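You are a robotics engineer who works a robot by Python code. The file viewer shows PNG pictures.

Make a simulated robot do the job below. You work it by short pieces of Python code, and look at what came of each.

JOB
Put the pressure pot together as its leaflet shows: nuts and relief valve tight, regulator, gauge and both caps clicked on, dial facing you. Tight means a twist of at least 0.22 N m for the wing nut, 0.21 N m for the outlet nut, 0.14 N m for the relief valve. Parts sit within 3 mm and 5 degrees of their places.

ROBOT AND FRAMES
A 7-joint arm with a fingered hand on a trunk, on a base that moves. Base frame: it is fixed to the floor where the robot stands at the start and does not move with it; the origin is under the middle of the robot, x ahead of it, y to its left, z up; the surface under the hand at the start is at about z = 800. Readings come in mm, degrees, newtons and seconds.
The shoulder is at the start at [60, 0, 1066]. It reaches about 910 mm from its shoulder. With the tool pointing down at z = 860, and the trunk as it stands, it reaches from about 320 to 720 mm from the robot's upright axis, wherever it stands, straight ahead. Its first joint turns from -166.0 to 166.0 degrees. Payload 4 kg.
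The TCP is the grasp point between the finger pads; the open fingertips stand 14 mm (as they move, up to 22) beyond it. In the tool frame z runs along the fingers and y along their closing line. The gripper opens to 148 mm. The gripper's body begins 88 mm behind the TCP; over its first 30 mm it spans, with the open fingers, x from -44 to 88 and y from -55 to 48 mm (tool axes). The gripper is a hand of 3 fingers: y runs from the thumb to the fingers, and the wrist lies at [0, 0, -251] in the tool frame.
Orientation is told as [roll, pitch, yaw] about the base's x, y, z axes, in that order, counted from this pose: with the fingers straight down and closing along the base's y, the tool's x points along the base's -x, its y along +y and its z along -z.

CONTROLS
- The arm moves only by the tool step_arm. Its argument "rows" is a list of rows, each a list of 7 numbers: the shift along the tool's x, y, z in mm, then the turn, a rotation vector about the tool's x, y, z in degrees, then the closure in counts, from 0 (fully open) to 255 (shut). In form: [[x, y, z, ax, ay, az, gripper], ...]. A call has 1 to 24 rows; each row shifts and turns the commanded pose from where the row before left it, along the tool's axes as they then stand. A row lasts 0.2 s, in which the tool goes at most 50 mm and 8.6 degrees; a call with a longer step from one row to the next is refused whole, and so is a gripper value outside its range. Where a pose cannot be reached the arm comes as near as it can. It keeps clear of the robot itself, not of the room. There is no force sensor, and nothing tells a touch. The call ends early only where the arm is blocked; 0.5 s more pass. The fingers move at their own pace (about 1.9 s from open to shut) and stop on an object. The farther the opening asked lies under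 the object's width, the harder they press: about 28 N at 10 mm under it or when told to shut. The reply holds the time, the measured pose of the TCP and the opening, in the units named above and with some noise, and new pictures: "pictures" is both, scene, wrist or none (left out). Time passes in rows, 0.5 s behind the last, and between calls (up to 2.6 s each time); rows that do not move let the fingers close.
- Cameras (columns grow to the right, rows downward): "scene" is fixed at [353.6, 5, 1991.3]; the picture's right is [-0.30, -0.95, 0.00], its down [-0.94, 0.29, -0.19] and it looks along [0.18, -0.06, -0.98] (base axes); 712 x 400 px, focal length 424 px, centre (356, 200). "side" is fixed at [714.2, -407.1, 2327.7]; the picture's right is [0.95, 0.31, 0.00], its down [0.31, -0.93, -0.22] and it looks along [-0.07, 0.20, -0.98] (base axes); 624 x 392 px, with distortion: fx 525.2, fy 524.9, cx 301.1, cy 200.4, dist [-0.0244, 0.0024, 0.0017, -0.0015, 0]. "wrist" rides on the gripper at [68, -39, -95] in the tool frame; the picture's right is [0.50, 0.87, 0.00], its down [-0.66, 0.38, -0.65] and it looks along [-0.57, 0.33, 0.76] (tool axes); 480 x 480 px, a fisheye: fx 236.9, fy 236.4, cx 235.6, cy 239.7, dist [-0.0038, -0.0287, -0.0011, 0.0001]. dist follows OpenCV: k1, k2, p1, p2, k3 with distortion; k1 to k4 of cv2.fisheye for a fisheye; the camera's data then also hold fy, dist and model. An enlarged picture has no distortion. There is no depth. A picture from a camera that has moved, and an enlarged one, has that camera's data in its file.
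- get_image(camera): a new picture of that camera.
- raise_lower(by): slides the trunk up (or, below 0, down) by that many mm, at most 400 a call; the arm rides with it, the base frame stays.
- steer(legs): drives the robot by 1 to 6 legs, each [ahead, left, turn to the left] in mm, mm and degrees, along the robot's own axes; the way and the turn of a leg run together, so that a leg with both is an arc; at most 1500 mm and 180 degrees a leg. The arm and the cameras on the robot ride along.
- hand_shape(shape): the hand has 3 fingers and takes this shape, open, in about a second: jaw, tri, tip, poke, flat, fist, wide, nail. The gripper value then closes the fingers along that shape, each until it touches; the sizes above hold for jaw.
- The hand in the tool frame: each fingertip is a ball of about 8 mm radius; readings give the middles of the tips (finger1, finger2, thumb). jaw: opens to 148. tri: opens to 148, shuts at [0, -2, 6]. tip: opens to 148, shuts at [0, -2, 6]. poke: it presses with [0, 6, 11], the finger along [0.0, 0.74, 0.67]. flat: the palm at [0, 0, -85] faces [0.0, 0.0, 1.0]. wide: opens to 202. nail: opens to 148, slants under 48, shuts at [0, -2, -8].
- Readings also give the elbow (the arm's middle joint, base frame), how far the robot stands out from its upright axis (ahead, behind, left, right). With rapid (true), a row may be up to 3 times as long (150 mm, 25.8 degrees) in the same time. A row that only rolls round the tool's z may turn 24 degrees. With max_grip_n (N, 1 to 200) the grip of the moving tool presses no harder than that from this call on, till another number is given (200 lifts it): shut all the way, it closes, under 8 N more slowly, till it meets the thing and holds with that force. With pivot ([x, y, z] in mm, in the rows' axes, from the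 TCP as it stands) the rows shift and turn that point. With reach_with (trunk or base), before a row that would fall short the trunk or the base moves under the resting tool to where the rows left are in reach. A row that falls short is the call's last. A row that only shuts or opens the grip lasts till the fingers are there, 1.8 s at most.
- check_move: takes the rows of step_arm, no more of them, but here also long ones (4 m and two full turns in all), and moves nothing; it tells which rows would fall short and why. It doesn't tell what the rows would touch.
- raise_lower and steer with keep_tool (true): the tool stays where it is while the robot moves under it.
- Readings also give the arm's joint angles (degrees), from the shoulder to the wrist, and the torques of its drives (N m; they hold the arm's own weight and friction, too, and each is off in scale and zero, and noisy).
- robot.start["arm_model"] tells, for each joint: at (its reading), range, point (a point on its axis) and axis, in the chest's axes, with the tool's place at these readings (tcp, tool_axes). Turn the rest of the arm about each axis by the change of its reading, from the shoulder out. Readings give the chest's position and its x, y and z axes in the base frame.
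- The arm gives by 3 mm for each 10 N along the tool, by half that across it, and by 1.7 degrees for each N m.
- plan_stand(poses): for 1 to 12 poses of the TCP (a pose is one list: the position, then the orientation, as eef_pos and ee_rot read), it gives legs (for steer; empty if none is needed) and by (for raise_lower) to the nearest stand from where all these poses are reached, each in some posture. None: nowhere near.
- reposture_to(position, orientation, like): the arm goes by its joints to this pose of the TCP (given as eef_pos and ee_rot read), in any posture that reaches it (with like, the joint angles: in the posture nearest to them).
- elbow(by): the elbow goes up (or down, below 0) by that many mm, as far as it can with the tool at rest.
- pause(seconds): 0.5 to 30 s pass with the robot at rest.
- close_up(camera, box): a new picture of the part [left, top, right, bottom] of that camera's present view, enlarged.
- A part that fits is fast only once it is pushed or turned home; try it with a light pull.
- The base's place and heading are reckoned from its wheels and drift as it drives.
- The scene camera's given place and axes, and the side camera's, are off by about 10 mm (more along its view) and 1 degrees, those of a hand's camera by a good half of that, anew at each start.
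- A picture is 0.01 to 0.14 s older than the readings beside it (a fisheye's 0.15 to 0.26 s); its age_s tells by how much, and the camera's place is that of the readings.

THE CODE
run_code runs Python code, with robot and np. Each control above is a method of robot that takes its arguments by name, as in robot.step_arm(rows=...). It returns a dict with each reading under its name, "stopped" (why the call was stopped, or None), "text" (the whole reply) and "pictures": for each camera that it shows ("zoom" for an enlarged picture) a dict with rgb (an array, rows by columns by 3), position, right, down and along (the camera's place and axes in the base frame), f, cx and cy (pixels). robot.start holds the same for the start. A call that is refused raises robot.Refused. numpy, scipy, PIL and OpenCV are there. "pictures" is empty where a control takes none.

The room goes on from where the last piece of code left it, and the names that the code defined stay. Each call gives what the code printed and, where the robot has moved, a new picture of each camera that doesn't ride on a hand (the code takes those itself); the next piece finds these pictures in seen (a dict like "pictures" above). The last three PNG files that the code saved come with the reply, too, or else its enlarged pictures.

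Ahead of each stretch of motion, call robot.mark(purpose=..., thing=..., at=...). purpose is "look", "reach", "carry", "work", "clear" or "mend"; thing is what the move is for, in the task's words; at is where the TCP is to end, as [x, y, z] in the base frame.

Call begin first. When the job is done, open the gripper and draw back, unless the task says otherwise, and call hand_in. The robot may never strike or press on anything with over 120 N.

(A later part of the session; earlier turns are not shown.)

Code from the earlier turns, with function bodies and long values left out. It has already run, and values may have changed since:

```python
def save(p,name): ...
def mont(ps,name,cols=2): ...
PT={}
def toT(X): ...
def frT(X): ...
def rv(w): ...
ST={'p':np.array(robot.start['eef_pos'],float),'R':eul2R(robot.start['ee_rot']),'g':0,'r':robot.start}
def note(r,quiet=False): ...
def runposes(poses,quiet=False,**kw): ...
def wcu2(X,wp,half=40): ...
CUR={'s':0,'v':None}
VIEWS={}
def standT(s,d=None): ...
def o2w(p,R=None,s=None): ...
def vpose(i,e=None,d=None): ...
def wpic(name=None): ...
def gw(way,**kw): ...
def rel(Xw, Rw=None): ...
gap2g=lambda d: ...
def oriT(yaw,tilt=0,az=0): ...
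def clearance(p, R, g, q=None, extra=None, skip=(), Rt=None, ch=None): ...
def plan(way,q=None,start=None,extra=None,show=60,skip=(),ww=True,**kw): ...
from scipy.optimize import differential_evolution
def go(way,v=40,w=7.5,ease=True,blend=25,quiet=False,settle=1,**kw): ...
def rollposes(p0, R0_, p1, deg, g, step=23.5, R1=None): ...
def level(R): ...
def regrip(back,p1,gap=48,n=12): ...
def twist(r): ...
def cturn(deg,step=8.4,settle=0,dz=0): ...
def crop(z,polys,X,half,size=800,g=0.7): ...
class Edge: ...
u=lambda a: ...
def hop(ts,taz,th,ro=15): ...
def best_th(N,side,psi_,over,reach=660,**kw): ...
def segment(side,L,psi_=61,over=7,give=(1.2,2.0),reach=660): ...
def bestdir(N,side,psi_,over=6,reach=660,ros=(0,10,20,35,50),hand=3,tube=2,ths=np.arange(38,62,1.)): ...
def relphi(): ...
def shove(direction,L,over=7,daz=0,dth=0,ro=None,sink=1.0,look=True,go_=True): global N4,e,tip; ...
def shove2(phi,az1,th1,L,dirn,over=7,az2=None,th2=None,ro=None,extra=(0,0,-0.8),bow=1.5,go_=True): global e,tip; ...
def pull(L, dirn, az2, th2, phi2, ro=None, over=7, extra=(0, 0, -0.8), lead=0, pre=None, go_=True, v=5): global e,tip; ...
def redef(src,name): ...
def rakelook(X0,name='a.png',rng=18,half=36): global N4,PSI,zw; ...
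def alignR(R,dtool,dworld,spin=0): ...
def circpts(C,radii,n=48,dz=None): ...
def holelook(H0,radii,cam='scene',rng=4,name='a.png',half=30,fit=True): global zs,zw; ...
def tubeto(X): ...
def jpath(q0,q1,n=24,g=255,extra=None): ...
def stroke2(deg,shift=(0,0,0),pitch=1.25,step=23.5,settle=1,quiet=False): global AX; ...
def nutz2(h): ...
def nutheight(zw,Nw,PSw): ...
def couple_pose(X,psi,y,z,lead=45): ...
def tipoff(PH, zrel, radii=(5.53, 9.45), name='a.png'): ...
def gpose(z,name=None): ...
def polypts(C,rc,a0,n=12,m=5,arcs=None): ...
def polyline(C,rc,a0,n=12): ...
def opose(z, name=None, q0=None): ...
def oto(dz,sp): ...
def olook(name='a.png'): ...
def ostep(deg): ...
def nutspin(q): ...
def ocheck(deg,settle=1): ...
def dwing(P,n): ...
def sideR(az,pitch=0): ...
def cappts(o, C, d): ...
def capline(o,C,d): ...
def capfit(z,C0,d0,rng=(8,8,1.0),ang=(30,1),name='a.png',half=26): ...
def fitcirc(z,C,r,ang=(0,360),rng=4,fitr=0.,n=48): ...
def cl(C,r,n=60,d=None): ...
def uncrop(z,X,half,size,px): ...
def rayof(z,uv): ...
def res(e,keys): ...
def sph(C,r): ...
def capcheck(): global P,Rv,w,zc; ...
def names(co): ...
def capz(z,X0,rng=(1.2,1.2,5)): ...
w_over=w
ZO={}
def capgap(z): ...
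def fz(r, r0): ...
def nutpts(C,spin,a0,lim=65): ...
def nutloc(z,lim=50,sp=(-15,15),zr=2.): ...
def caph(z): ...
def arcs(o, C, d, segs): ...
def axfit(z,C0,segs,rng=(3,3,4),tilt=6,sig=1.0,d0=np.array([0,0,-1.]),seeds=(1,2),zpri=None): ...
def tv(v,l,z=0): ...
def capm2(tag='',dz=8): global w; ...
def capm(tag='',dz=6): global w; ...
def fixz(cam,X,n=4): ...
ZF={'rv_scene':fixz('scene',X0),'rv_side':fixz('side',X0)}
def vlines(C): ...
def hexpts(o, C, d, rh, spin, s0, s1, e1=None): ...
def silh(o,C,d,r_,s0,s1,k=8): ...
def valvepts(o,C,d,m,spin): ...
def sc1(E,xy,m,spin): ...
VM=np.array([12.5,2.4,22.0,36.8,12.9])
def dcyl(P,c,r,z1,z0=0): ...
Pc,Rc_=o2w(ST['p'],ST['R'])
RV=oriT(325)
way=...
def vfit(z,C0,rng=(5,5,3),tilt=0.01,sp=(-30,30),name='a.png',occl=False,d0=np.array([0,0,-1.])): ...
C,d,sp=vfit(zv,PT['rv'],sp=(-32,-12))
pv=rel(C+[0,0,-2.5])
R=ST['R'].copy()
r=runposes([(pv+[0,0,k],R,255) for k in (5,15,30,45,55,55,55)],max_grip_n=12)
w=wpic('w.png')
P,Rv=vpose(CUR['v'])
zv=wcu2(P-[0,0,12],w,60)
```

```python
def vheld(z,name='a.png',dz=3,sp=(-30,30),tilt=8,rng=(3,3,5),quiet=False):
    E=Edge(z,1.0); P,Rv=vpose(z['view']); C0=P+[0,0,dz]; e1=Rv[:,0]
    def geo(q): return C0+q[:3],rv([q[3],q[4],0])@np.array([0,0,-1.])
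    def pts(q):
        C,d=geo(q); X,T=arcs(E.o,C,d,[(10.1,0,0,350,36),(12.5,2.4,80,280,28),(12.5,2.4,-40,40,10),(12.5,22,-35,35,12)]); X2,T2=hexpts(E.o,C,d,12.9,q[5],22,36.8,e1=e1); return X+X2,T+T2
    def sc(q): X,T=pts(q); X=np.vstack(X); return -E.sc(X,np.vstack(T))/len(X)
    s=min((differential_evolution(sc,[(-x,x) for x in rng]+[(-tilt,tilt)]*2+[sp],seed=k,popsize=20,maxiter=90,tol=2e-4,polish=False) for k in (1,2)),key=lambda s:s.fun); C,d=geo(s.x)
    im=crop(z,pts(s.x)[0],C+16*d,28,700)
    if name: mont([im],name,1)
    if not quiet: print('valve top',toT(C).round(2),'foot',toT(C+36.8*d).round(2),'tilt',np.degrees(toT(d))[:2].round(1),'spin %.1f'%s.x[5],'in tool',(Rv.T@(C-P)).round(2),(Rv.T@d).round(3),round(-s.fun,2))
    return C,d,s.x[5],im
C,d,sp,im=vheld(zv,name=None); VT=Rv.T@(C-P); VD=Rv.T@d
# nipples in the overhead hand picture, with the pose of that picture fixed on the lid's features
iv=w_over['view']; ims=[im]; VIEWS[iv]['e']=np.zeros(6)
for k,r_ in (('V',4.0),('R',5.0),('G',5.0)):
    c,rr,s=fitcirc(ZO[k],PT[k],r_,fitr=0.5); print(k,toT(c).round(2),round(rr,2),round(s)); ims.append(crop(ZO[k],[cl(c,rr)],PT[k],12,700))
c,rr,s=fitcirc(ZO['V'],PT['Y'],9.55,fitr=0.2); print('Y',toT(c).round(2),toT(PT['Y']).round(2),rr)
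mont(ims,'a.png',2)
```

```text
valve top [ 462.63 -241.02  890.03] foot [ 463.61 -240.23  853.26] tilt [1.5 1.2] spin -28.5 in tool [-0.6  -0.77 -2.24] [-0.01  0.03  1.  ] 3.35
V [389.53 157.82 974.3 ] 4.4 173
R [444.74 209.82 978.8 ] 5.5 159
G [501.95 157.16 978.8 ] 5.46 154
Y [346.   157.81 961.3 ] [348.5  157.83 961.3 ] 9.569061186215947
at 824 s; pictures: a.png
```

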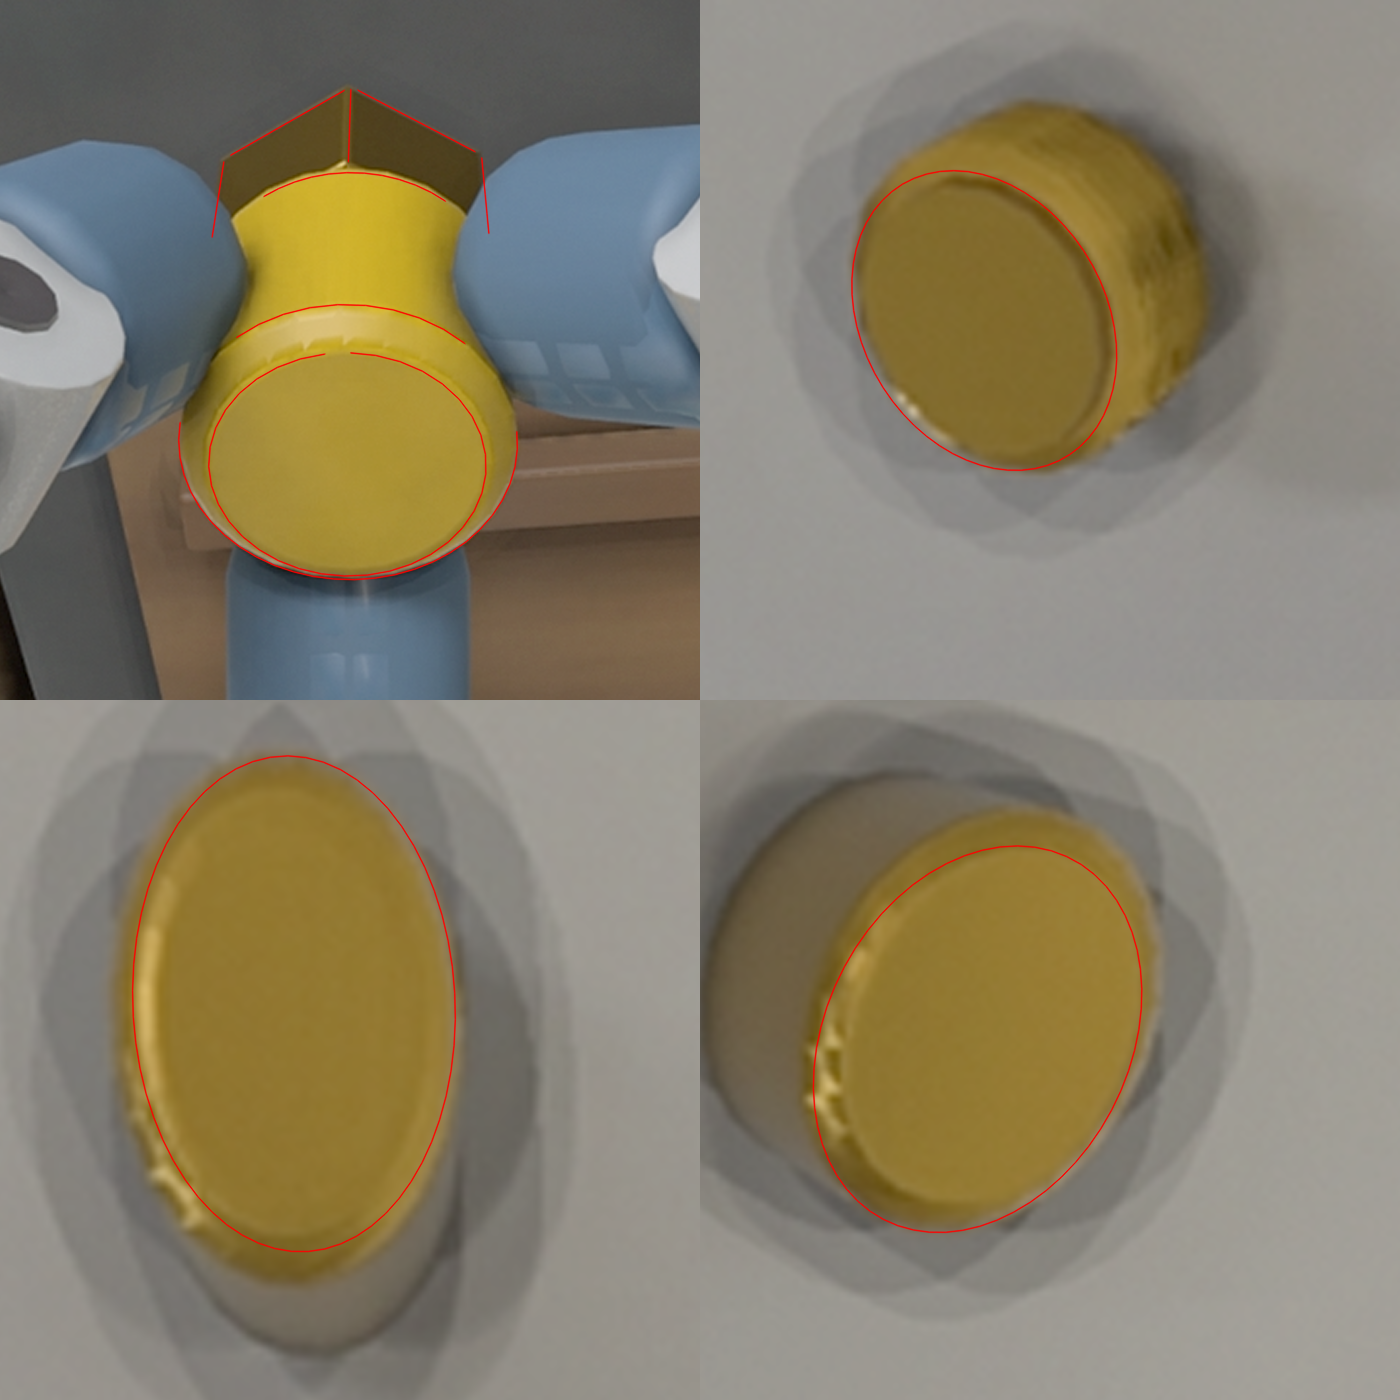

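```python
Pc,Rc_=o2w(ST['p'],ST['R']); V3=PT['V']
RVn=alignR(oriT(76),VD,np.array([0,0,-1.])); VF=VT+36.8*VD
Pn=V3+[0,0,34]-RVn@VF
way=[(frT([445,-170,985]),oriT(350),255,45),(frT([405,20,1062]),oriT(40),255,45),(Pn+[0,0,14],RVn,255,35),(Pn,RVn,255,15)]
ex=np.array([list(VT+s*VD)+[13] for s in (10,24)])
ps,Q=plan([(a,b,gap2g(22),c) for a,b,_,c in way],start=(ST['p'],ST['R'],gap2g(22)),extra=ex,show=50)
r=gw(way,settle=3,max_grip_n=12)
w=wpic('w.png'); P,Rv=vpose(CUR['v']); zv=wcu2(P-[0,0,25],w,70); save(zv,'z.png')
C,d,sp,im=vheld(wcu2(P-[0,0,12],w,60),name=None)
```

```text
rows 17 q end [  72.   -2.   30.  135.   -0.   45. -163.] qmin [  72.   -3.    8.   90.  -10.   44. -164.] qmax [ 97.  47.  31. 135.   1.  51. -98.] {'pot': (36.7, 'held', 16), 'studs': (41.3, 'held', 12), 'tube': (36.0, 'held', 13), 'wings': (39.5, 'held', 12), 'on': (41.8, 'held', 13), 'cap': (29.3, 'thtip', 13), 'knob': (34.7, 'held', 16)}
t 828.5 pos [412.0, 42.8, 1043.5] rot [-1.5, 0.5, 59.5] err [0.53 1.28 0.65] [-0.05  0.25  0.02] gap 22.0 q [84.7, -2.0, 42.8, 135.2, 0.8, 45.0, -163.4] tau [0.32, -4.51, -0.42, -6.26, 0.0, -0.04, -0.02] chest [73.4, 82.2, 1153.6]  
valve top [ 391.25  157.9  1046.49] foot [ 392.04  157.95 1009.7 ] tilt [1.2 0.1] spin -28.7 in tool [-0.21 -0.46 -2.98] [-0.01  0.01  1.  ] 3.45
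at 829 s; pictures: scene, side, w.png, z.png
```

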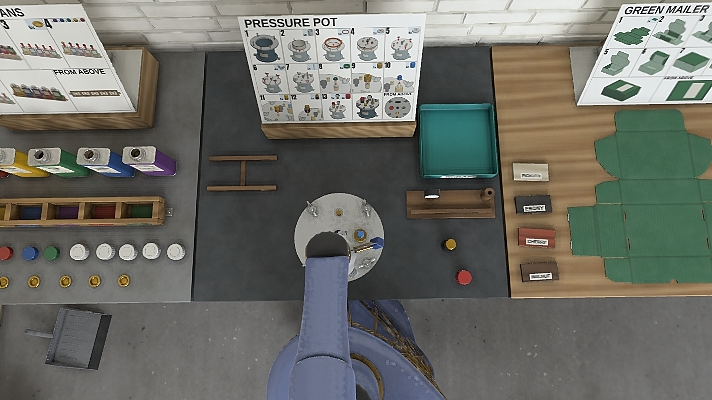

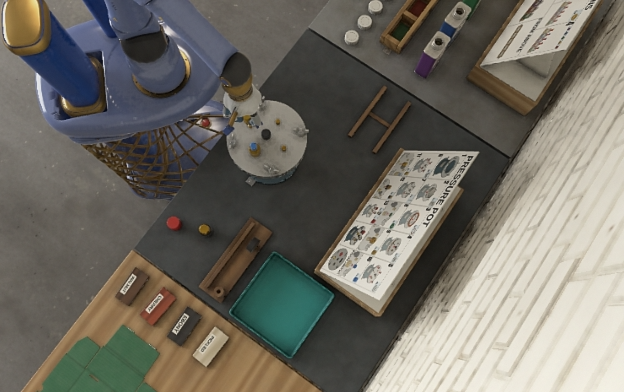

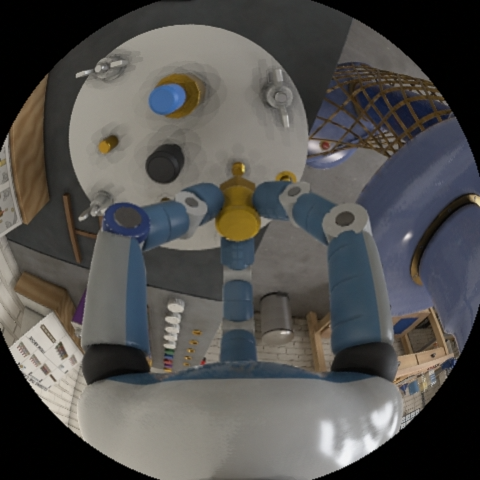

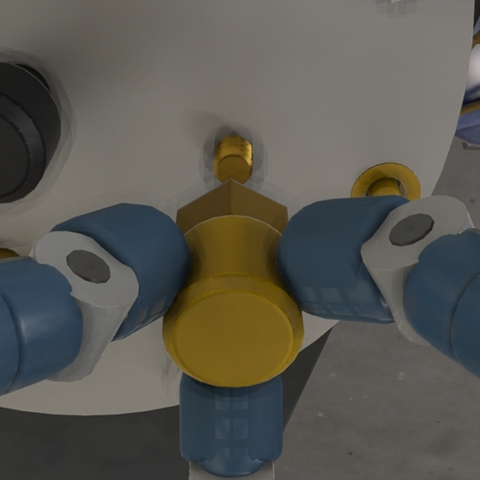

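```python
def feats(w,items,name='a.png'):
    ims=[];F={}
    for k,C,r_,fr,half in items:
        zz=wcu2(C,w,40); c,rr,s=fitcirc(zz,C,r_,fitr=fr,rng=3); F[k]=(zz,c,rr,C,half); print(k,(toT(c)-toT(C)).round(2),round(rr,2),round(s))
        ims.append(crop(zz,[cl(c,rr)],C,half,500))
    mont(ims,name,3); return F
CAPT=frT([445.8,105.4,1024.0])
F=feats(w,[('V',PT['V'],3.9,0.15,12),('G',PT['G'],5.0,0.15,12),('K',PT['K'],9.5,1.5,18),('sFR',PT['sFR'],3.0,0.1,12),('sBR',PT['sBR'],3.0,0.1,12),('cap',CAPT,6.5,0.1,14)])
```

```text
V [0.41 2.06 0.  ] 4.05 136
G [0.23 2.68 0.  ] 5.09 152
K [1.51 2.84 0.  ] 10.93 115
sFR [0.63 2.11 0.  ] 2.98 147
sBR [1.2  2.27 0.  ] 3.02 233
cap [0.41 1.69 0.  ] 6.4 95
at 829 s; pictures: a.png
```

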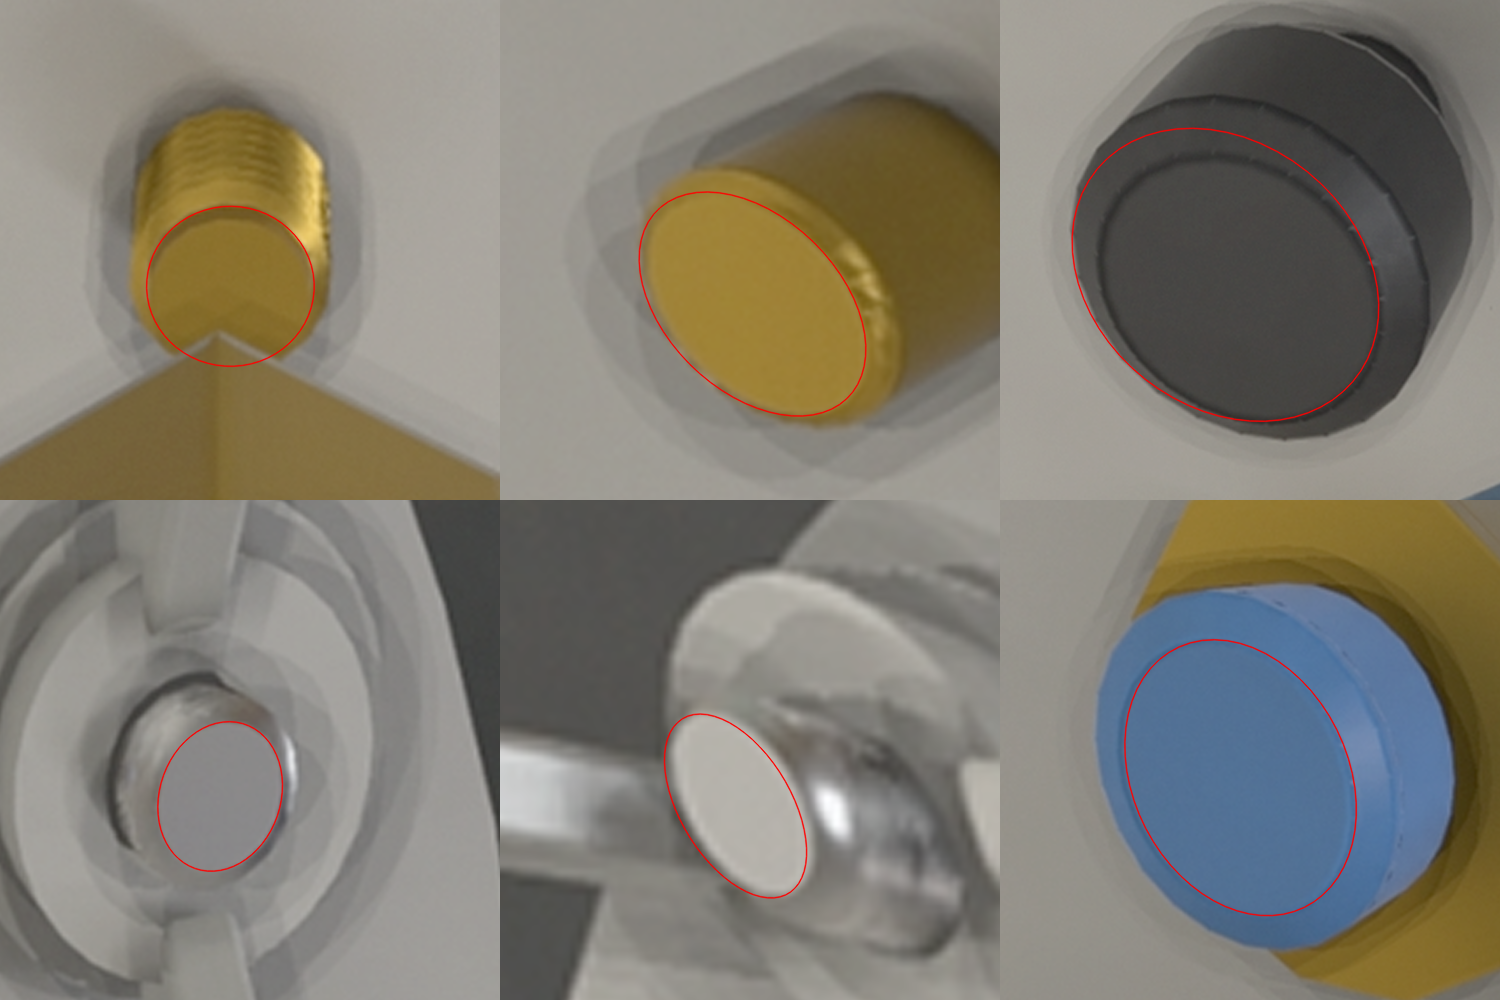

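```python
Vn=PT['V']+frT([0.45,2.2,0]); foot=C+36.8*d; sh_=(Vn-foot)*[1,1,0]+frT([0.2,0,0]); print(toT(sh_))
R=ST['R'].copy(); r_a=ST['r']; pV=ST['p']+standT(CUR['s'])[0].T@sh_+[0,0,974.3-foot[2]]   # foot level with the nipple's top
r=runposes([(pV+[0,0,k],R,255) for k in (30,20,11,5,2,0,-2,-4,-5,-5,-5)],max_grip_n=12); print(toT(fz(r,r_a)).round(1),r['fingertips'])
def vlook(name='a.png',**k):
    global w
    w=wpic(); P,Rv=vpose(CUR['v']); out=vheld(wcu2(P-[0,0,12],w,60),name=name,**k); return out
C,d,sp,im=vlook()
```

```text
[0.11 1.07 0.  ]
t 830.8 pos [411.0, 42.4, 1002.8] rot [-1.9, 0.1, 59.4] err [-0.88 -0.12  0.36] [ 0.09 -0.3  -0.08] gap 22.0 q [89.1, 5.6, 49.8, 138.4, -8.7, 36.7, -153.5] tau [0.01, -5.26, 0.14, -5.7, 0.08, -0.08, -0.04] chest [73.4, 82.3, 1153.3]  
[ 2.3 -1.  -3.6] [[15.2, 8.6, 5.2], [-14.5, 10.2, 4.0], [0.3, -17.9, 4.2]]
valve top [ 390.27  158.19 1004.7 ] foot [390.87 158.6  967.91] tilt [0.9 0.6] spin -27.3 in tool [-1.13 -0.09 -1.9 ] [-0.02  0.02  1.  ] 3.1
at 831 s; pictures: scene, side, a.png
```

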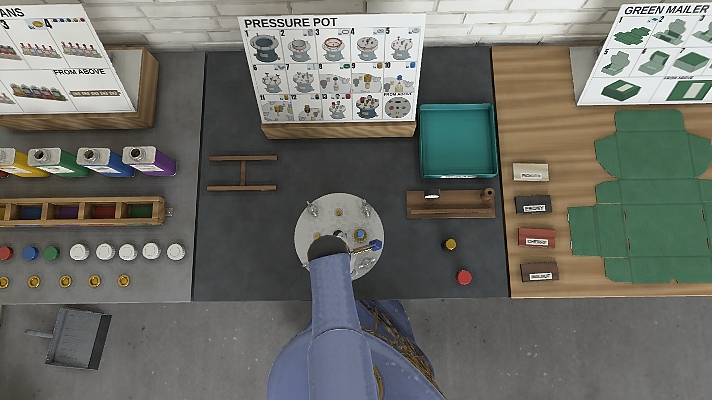

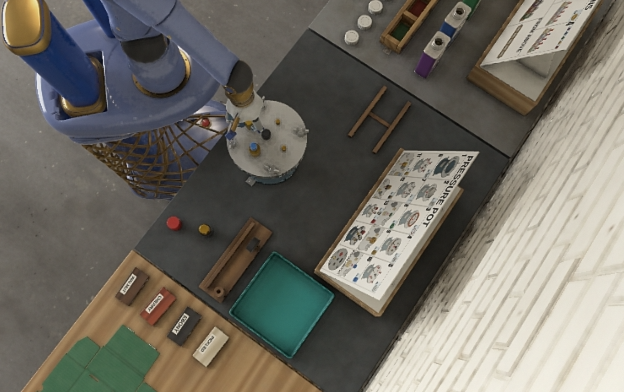

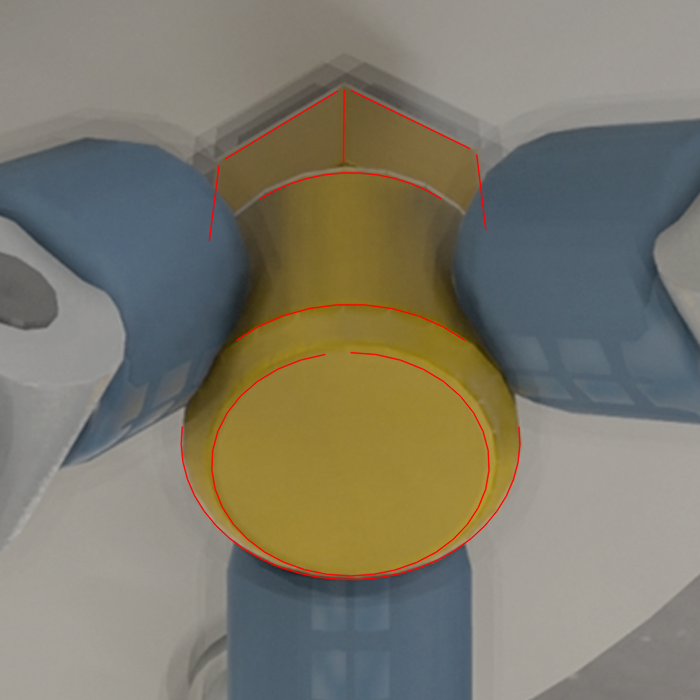

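```python
r_a=ST['r']
r=runposes([(pV+[0,0,k],R,255) for k in (-7,-9,-9,-9)],max_grip_n=12); print(toT(fz(r,r_a)).round(1),r['fingertips'])
C,d,sp,im=vlook()
print(robot.start['arm_model']['range'] if 'range' in robot.start['arm_model'] else [j['range'] for j in robot.start['arm_model']['joints']])
```

```text
t 831.7 pos [411.1, 43.3, 1000.1] rot [-1.9, 0.0, 59.4] err [-0.78  0.78  1.66] [ 0.18 -0.35 -0.08] gap 22.0 q [88.6, 6.4, 49.5, 138.6, -9.8, 36.0, -152.4] tau [0.72, -4.95, 0.37, -5.78, -0.14, -0.01, -0.06] chest [73.4, 82.3, 1153.3]  
[-0.6  0.7  1.4] [[15.1, 8.1, 4.4], [-14.5, 10.2, 4.0], [0.3, -17.9, 4.2]]
valve top [ 390.33  157.98 1003.12] foot [390.59 158.57 966.33] tilt [0.4 0.9] spin -28.6 in tool [-0.11 -0.6  -3.01] [-0.02  0.03  1.  ] 3.08
[[-164.0, 164.0], [-84.0, 118.0], [-147.0, 147.0], [2.0, 147.0], [-164.0, 164.0], [-115.0, 115.0], [-172.0, 172.0]]
at 832 s; pictures: scene, side, a.png
```

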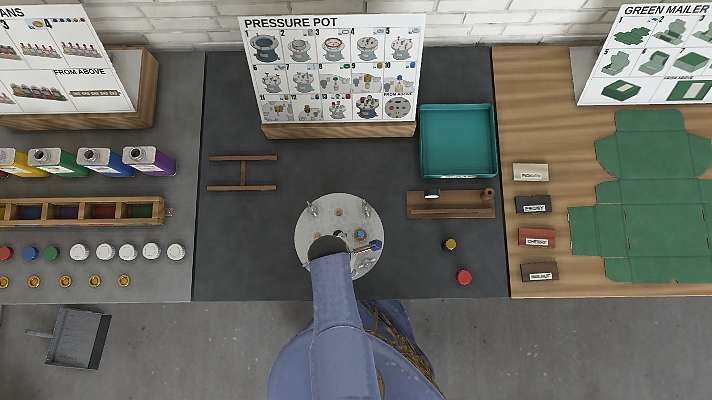

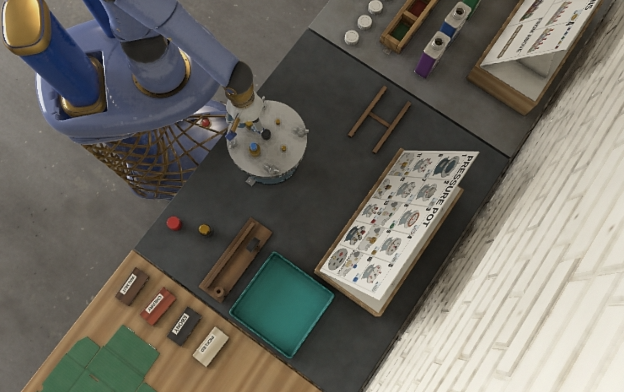

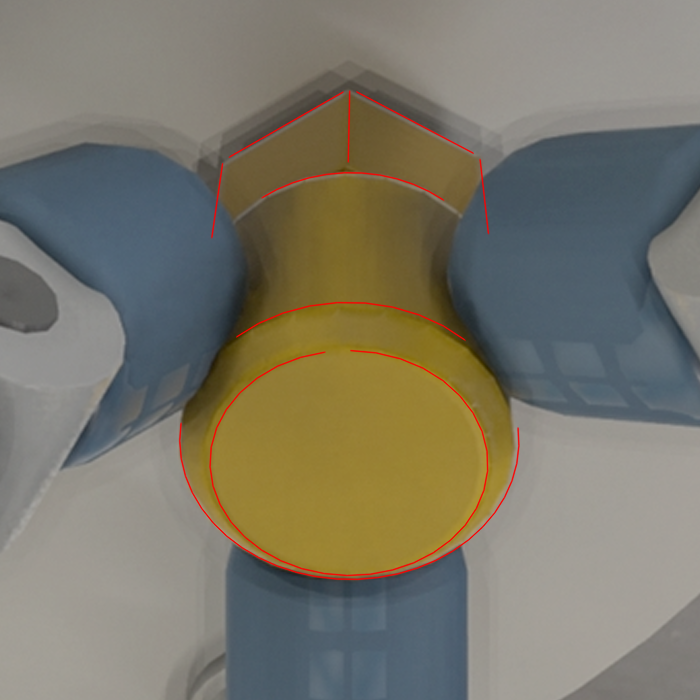

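```python
AX=rel(C+12*d); print(AX,ST['p'])
robot.mark(purpose='work',thing='relief valve',at=[float(PT['V'][0]),float(PT['V'][1]),996.])
r=cturn(150,step=19,settle=2,dz=0.8); note(r); t,F_=twist(r); print('twist %.3f'%t,F_.round(1),toT(fz(r,r_a)).round(1),r['fingertips'])
C,d,sp,im=vlook(sp=(-45,-10))
```

```text
[412.51  42.52 989.47] [411.88  42.52 998.44]
t 833.8 pos [411.9, 43.8, 998.0] rot [-1.5, 0.1, -90.7] err [-1.15  0.97  0.36] [-0.23 -0.19 -0.18] gap 22.3 q [66.2, 7.1, 25.9, 135.9, -5.2, 39.3, -7.1] tau [0.6, -6.61, 0.63, -5.0, 0.15, -0.04, -0.01] chest [73.3, 82.1, 1153.3]  
twist 0.011 [0.3 0.8] [ 2.8  0.4 -5. ] [[14.7, 9.0, 4.8], [-14.8, 8.6, 5.1], [0.3, -17.9, 4.2]]
valve top [ 389.75  158.07 1000.95] foot [390.33 157.85 964.16] tilt [ 0.9 -0.3] spin -26.1 in tool [-0.41 -0.91 -2.93] [-0.01  0.04  1.  ] 3.16
at 834 s; pictures: scene, side, a.png
```

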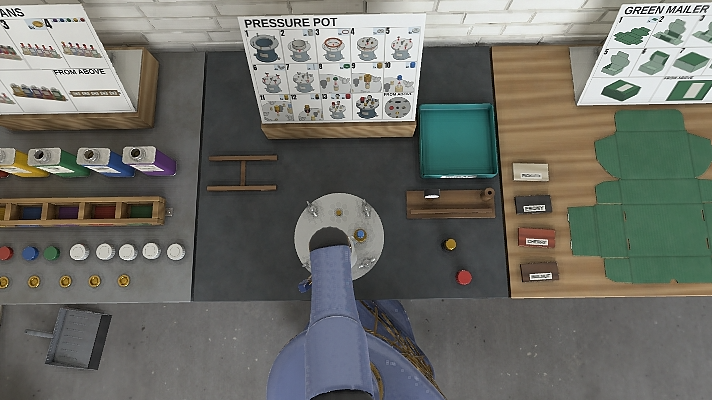

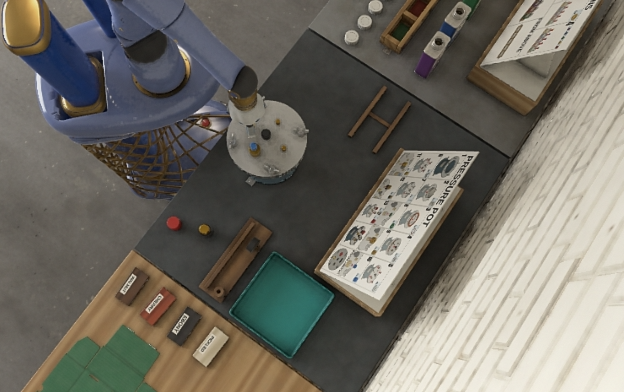

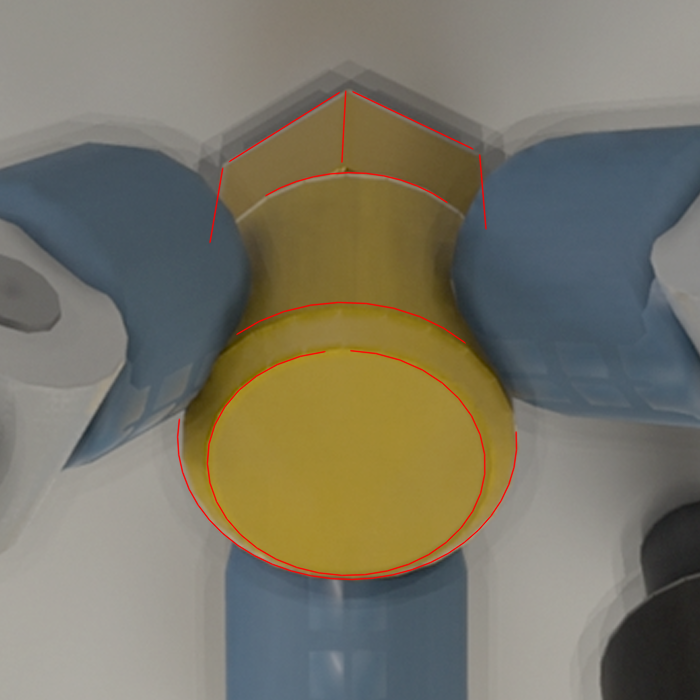

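```python
r=cturn(165,step=19,settle=2,dz=0.7); note(r); t,F_=twist(r); print('twist %.3f'%t,F_.round(1),r['fingertips'])
C,d,sp,im=vlook(sp=(-45,-10),name=None); mont([im,w['rgb']],'a.png')
```

```text
t 836.1 pos [412.7, 42.4, 998.3] rot [-1.8, 0.2, 104.2] err [0.64 0.32 1.36] [ 0.15 -0.08 -0.28] gap 22.4 q [47.9, 4.6, 5.7, 138.6, 0.4, 35.2, 151.7] tau [0.59, -5.85, -0.43, -5.24, -0.29, -0.25, -0.02] chest [73.3, 82.3, 1153.3]  
twist -0.000 [ 0.4 -2. ] [[14.8, 8.2, 4.8], [-15.6, 7.7, 5.7], [0.3, -17.9, 4.2]]
valve top [ 391.04  159.06 1000.62] foot [391.04 159.31 963.82] tilt [0.  0.4] spin -25.5 in tool [-1.55 -0.34 -2.31] [-0.01  0.03  1.  ] 3.03
at 836 s; pictures: scene, side, a.png
```

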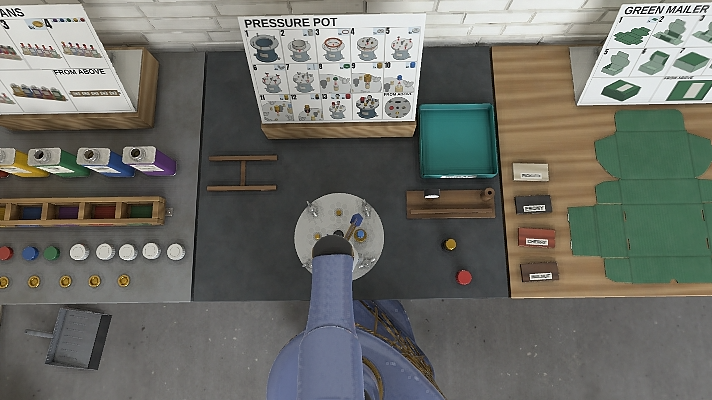

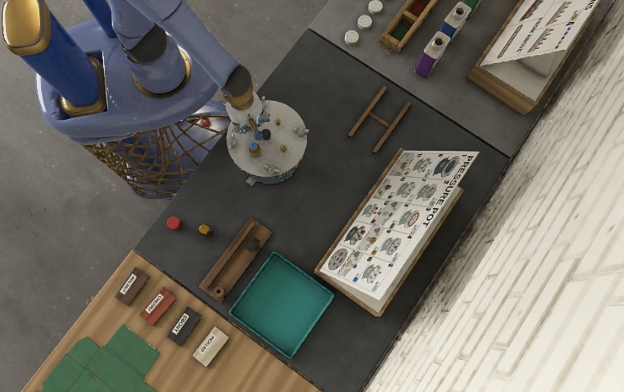

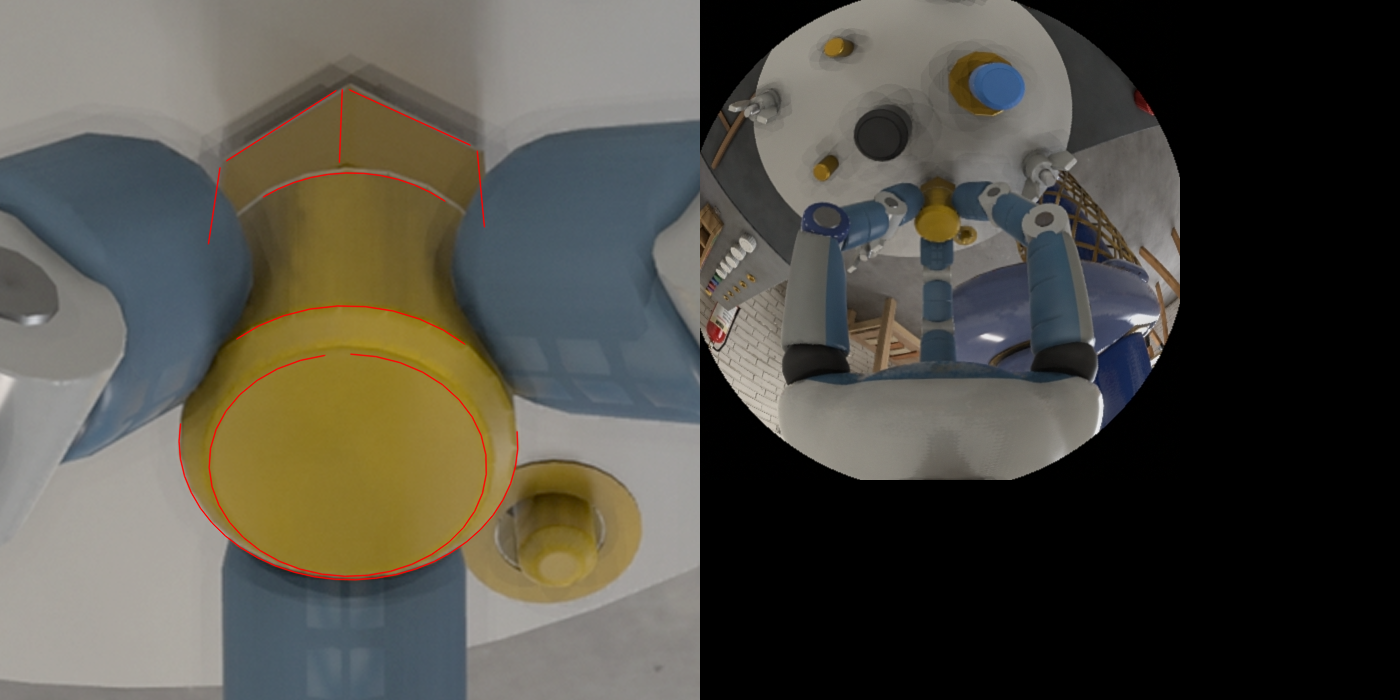

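```python
a2=rel(C+12*d); print(AX,a2,ST['p']); AX=(AX+a2)/2
p1=np.array([AX[0],AX[1],ST['p'][2]+0.3])
regrip(315,p1,gap=33,n=12)
w=wpic(); P,Rv=vpose(CUR['v']); C,d,sp,im=vheld(wcu2(P-[0,0,12],w,60),name='a.png'); print(rel(C+12*d),twist(ST['r']))
```

```text
[412.51  42.52 989.47] [411.97  43.73 987.26] [412.06  42.08 996.94]
t 841.6 pos [411.9, 43.9, 997.8] rot [-0.2, 0.0, 59.3] err [-0.34  0.77  0.56] [-0.1  -0.17 -0.18] gap 23.3 q [72.6, 6.6, 32.3, 137.5, -5.9, 36.9, -156.5] tau [-0.06, -5.96, 0.07, -5.4, -0.15, -0.05, 0.0] chest [73.5, 82.2, 1153.3]  
[[15.3, 9.2, 5.5], [-15.8, 8.9, 5.1], [-0.8, -17.4, 4.6]]
valve top [ 390.57  159.89 1000.48] foot [390.63 159.65 963.68] tilt [ 0.1 -0.4] spin 16.7 in tool [-1.11  0.11 -2.68] [0.01 0.   1.  ] 3.17
[412.7   44.06 987.92] (np.float64(0.01969766156181927), array([ 0.05, -1.05]))
at 842 s; pictures: scene, side, a.png
```

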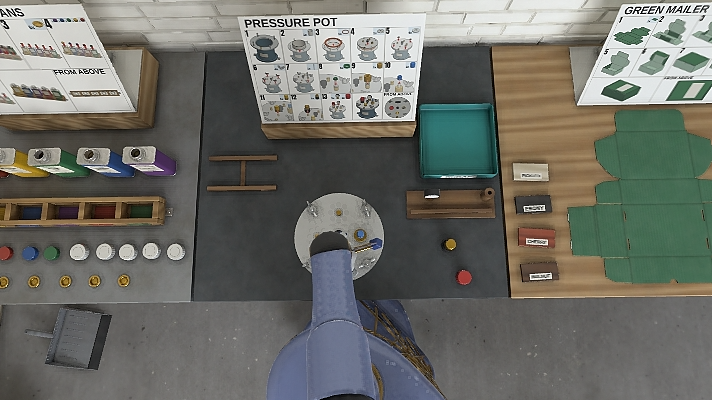

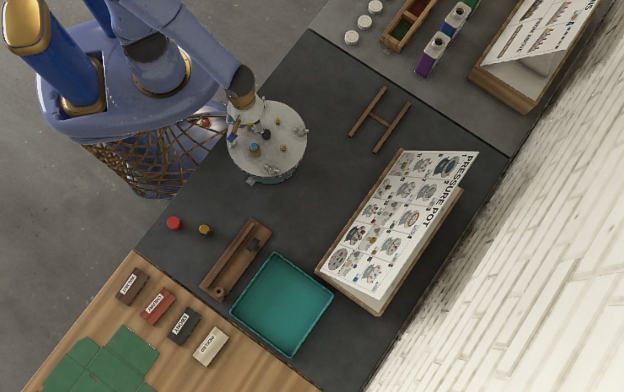

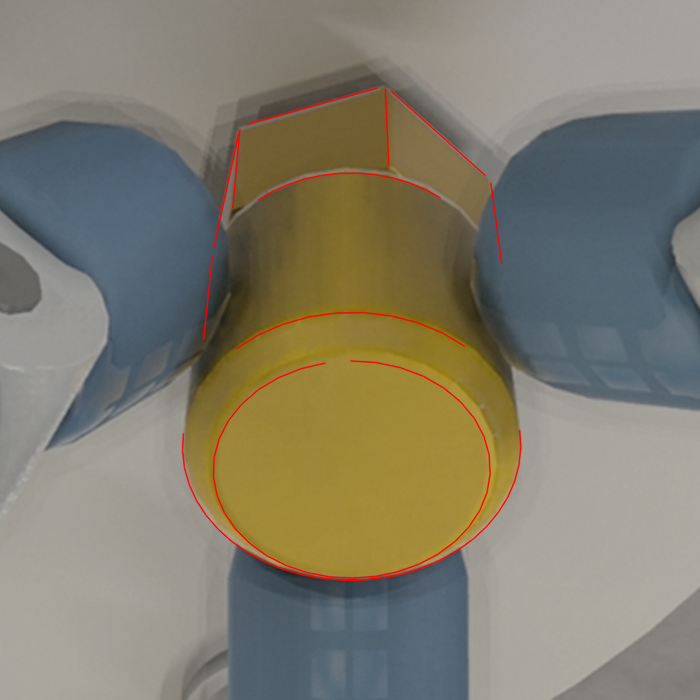

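```python
r=stroke2(315,shift=np.array([0.1,0.3,0]),settle=2); t,F_=twist(r); print('twist %.3f'%t,F_.round(1),r['fingertips'])
C,d,sp,im=vlook(); print(rel(C+12*d),AX)
```

```text
t 845.1 pos [412.8, 43.9, 995.5] rot [0.3, 0.1, 104.2] err [ 0.46  0.47 -0.65] [-0.17  0.27 -0.28] gap 23.1 q [44.3, 6.0, 3.0, 137.2, -0.7, 37.0, 153.5] tau [0.49, -7.55, 0.22, -5.66, -0.04, 0.16, -0.05] chest [74.5, 81.0, 1153.0]  
twist -0.030 [-0.6  0. ] [[15.3, 9.2, 5.5], [-14.7, 9.3, 5.0], [-0.7, -17.6, 5.4]]
valve top [390.56 159.51 998.88] foot [390.44 159.49 962.08] tilt [-0.2 -0. ] spin 23.2 in tool [-0.76  0.39 -3.38] [-0. -0.  1.] 3.12
[411.75  44.08 987.53] [412.34  43.43 988.37]
at 845 s; pictures: scene, side, a.png
```

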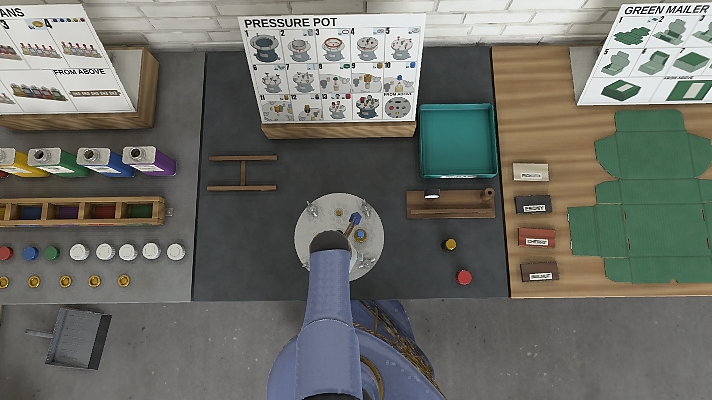

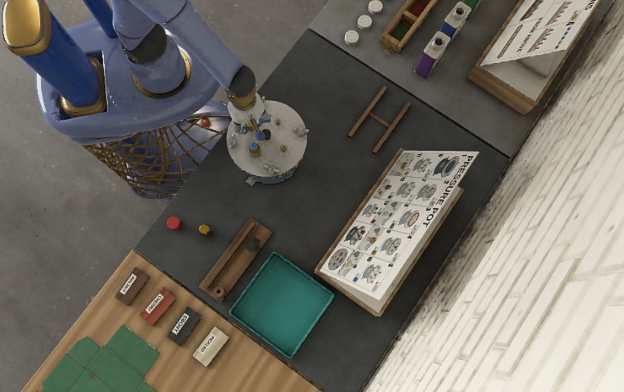

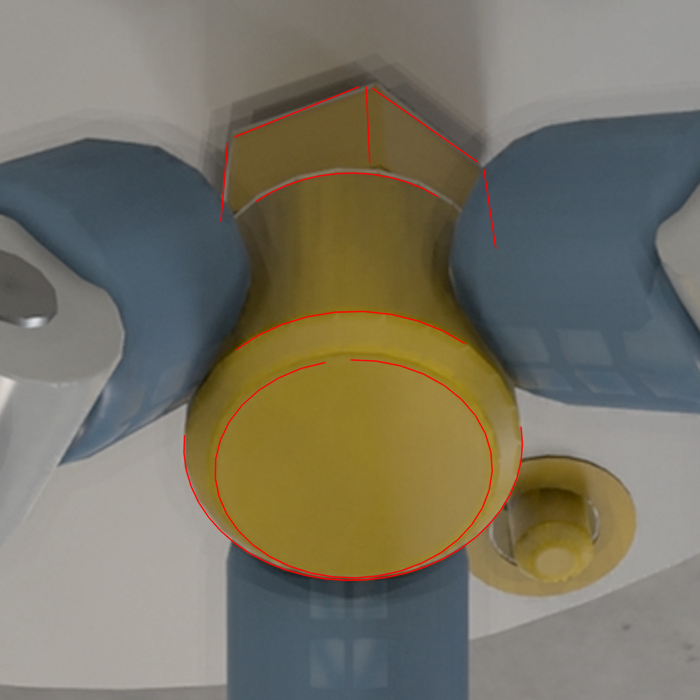

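```python
def regrip2(back,p1,gap,gap2):
    p0,R0_=ST['p'].copy(),ST['R'].copy(); g=gap2g(gap)
    r=runposes([(p0,R0_,g)],quiet=True,max_grip_n=200); assert r['finger_gap']>gap-5,r['finger_gap']
    ps=rollposes(p0,R0_,np.array(p1,float),back,g,R1=level(R0_)); r=runposes(ps+[(ps[-1][0],ps[-1][1],gap2g(gap2))]); print(r['fingertips']); return r
AX=np.array([412.2,43.7,988.]); p1=np.array([AX[0],AX[1],ST['p'][2]-0.5])
regrip2(315,p1,33,17)
tot=0
for dg in (110,100,100):
    r=stroke2(dg,settle=1,quiet=True); tot+=dg; t,F_=twist(r); print(tot,'twist %.3f'%t,F_.round(1),r['joint torques'][6],r['fingertips'],r['finger_gap'],r['joint angles'][6])
    if t>0.07: break
C,d,sp,im=vlook()
```

```text
t 850.9 pos [413.4, 43.5, 996.0] rot [0.0, 0.2, 59.1] err [ 1.2  -0.2   0.35] [-0.17  0.1  -0.38] gap 21.4 q [71.5, 6.9, 31.5, 137.5, -6.2, 36.7, -155.9] tau [0.36, -6.79, 0.74, -5.63, 0.24, 0.17, -0.05] chest [73.5, 81.2, 1153.6]  
[[16.2, 9.1, 6.3], [-15.2, 8.4, 5.8], [-0.3, -17.4, 6.3]]
110 twist 0.022 [-2.6  1.3] 0.0 [[13.9, 9.5, 4.9], [-15.2, 7.9, 4.8], [-0.4, -18.0, 4.7]] 22.7 -48.5
210 twist -0.018 [1.5 4.4] -0.04 [[15.7, 9.2, 6.1], [-15.2, 7.9, 4.8], [-0.4, -17.1, 4.8]] 23.0 50.7
310 twist -0.020 [ 0.  -0.4] -0.04 [[15.1, 8.3, 5.4], [-14.1, 7.2, 4.4], [0.3, -15.9, 4.9]] 21.6 147.7
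valve top [390.77 157.71 997.9 ] foot [391.16 158.   961.1 ] tilt [0.6 0.4] spin -27.0 in tool [ 0.2  -0.17 -4.6 ] [ 0.   -0.01  1.  ] 2.95
at 856 s; pictures: scene, side, a.png
```

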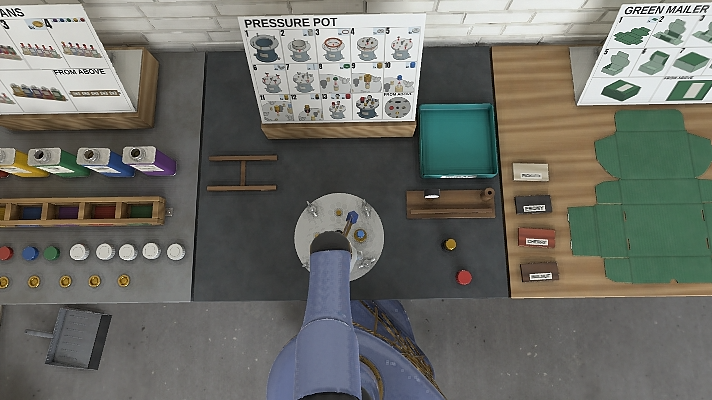

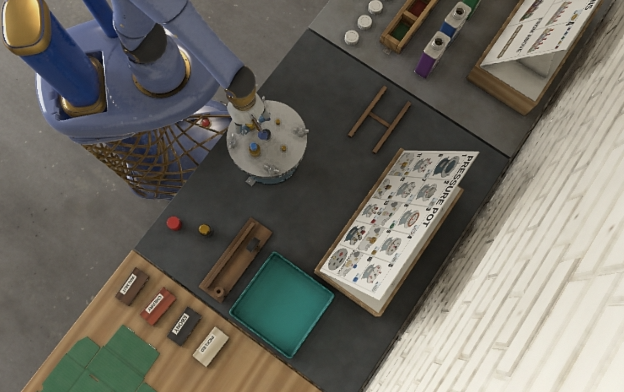

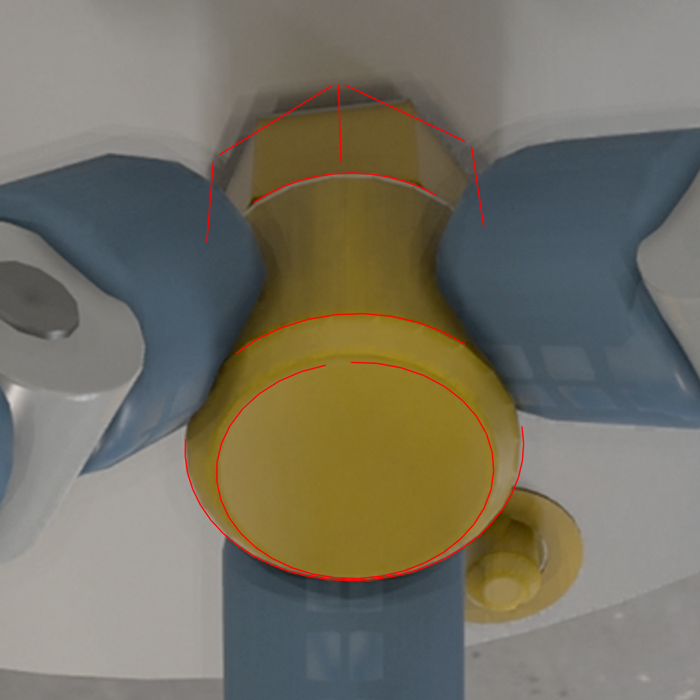

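```python
p1=np.array([AX[0],AX[1],ST['p'][2]+0.3])
regrip2(310,p1,33,16)
tot=0
for dg in (70,70,60,60,55):
    r=stroke2(dg,settle=1,quiet=True); tot+=dg; t,F_=twist(r); print(tot,'twist %.3f'%t,F_.round(1),r['joint torques'][6],r['fingertips'],r['finger_gap'],r['joint angles'][6])
    if t>0.07: break
w=wpic(); P,Rv=vpose(CUR['v']); zv=wcu2(P-[0,0,12],w,60); save(zv,'a.png')
```

```text
t 862.2 pos [412.2, 44.0, 994.4] rot [0.2, 0.0, 59.4] err [ 0.    0.3  -0.47] [ 0.1   0.17 -0.08] gap 23.0 q [74.5, 7.5, 34.4, 137.5, -7.0, 36.7, -155.5] tau [0.8, -6.99, 0.9, -5.35, 0.14, 0.63, -0.03] chest [73.8, 81.2, 1153.4]  
[[15.1, 10.2, 4.7], [-13.8, 7.5, 5.6], [-0.3, -17.0, 5.9]]
70 twist -0.028 [-2.6  2.4] -0.05 [[15.1, 10.2, 4.7], [-14.9, 8.1, 4.6], [0.3, -17.8, 4.9]] 22.7 -87.7
140 twist 0.103 [-1.1  6.2] 0.08 [[15.0, 5.7, 3.5], [-11.3, 9.5, 3.3], [-0.5, -15.9, 4.5]] 22.4 -19.0
at 865 s; pictures: scene, side, a.png
```

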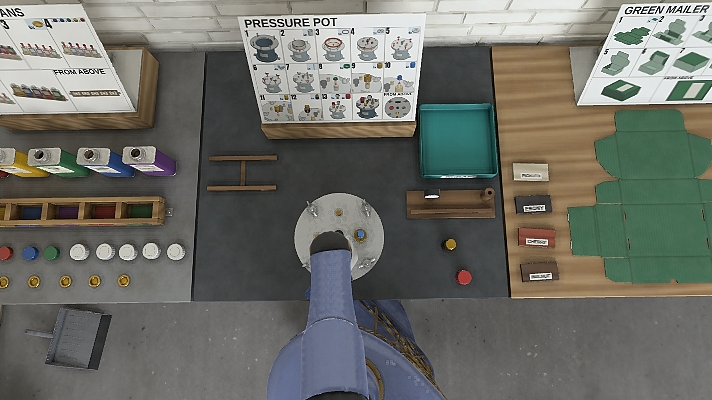

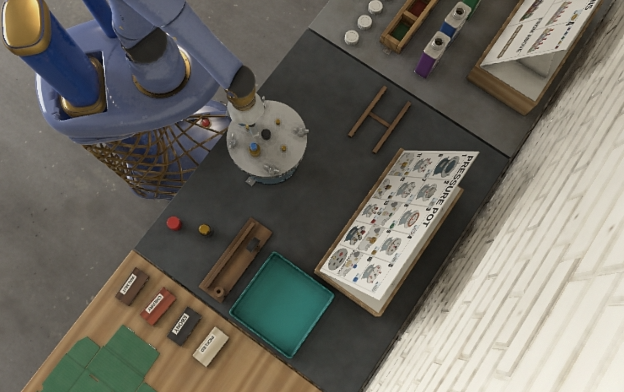

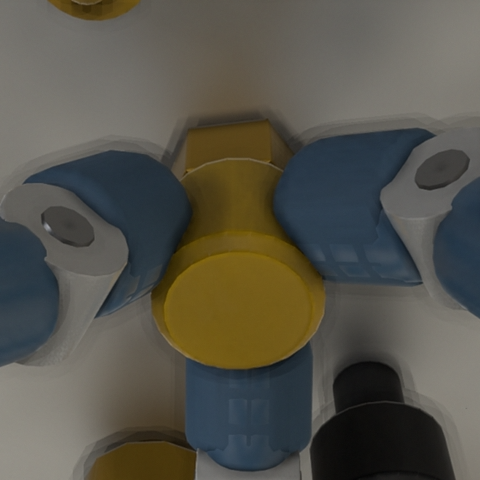

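```python
def vspin(z,guess=None):
    # spin of the hex foot in the base frame, for a valve on its seat
    E=Edge(z,1.0); P,Rv=vpose(z['view']); C0=np.array([P[0],P[1],998.1]); d=np.array([0,0,-1.])
    def pts(q):
        C=C0+q[:3]; X,T=arcs(E.o,C,d,[(10.1,0,0,350,36),(12.5,2.4,80,280,20),(12.5,22,-30,30,12)]); X2,T2=hexpts(E.o,C,d,12.9,q[3],22,36.8); return X,T,X2,T2
    q=differential_evolution(lambda q:-E.sc(*[np.vstack(a) for a in pts(list(q)+[0] and np.append(q,0))[:2]]),[(-3,3),(-3,3),(-2,2)],seed=1,popsize=20,maxiter=50,polish=False).x
    S=np.arange(0,60,0.5); a0=np.arctan2(*(E.o-C0)[1::-1]); sc=[]
    for s_ in S:
        X2,T2=pts(np.append(q,s_))[2:]; X2=np.vstack(X2); T2=np.vstack(T2); m=np.abs((np.arctan2(*(X2-C0-q)[:,1::-1].T)-a0+np.pi)%(2*np.pi)-np.pi)<np.radians(48); sc.append(E.sc(X2[m],T2[m])/m.sum())
    s_=S[np.argmax(sc)]; X,T,X2,T2=pts(np.append(q,s_)); return s_,C0+q,crop(z,X+X2,C0+q+16*d,26,480)
s0,Cv,im=vspin(zv); print(s0,toT(Cv).round(2)); IM=[im]
for dg in (12,12,12):
    r=cturn(dg,settle=1); t,F_=twist(r); w=wpic(); P,Rv=vpose(CUR['v']); s_,Cv,im=vspin(wcu2(P-[0,0,12],w,60)); IM.append(im)
    print('twist %.3f'%t,F_.round(1),r['joint torques'][6],'spin',s_,toT(Cv).round(1),r['fingertips'],r['finger_gap'])
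    if t>0.22: break
mont(IM,'a.png',4)
```

```text
46.0 [391.96 156.9  998.46]
twist 0.162 [-1.3  5.7] 0.14 spin 39.0 [392.  156.7 998.1] [[15.0, 5.7, 3.5], [-12.1, 9.4, 4.5], [-0.5, -15.9, 4.5]] 22.1
twist 0.305 [-2.3  2.9] 0.28 spin 28.5 [389.9 157.6 998.4] [[15.0, 5.7, 3.5], [-12.1, 10.2, 5.0], [-0.4, -16.0, 4.8]] 21.6
at 866 s; pictures: scene, side, a.png
```

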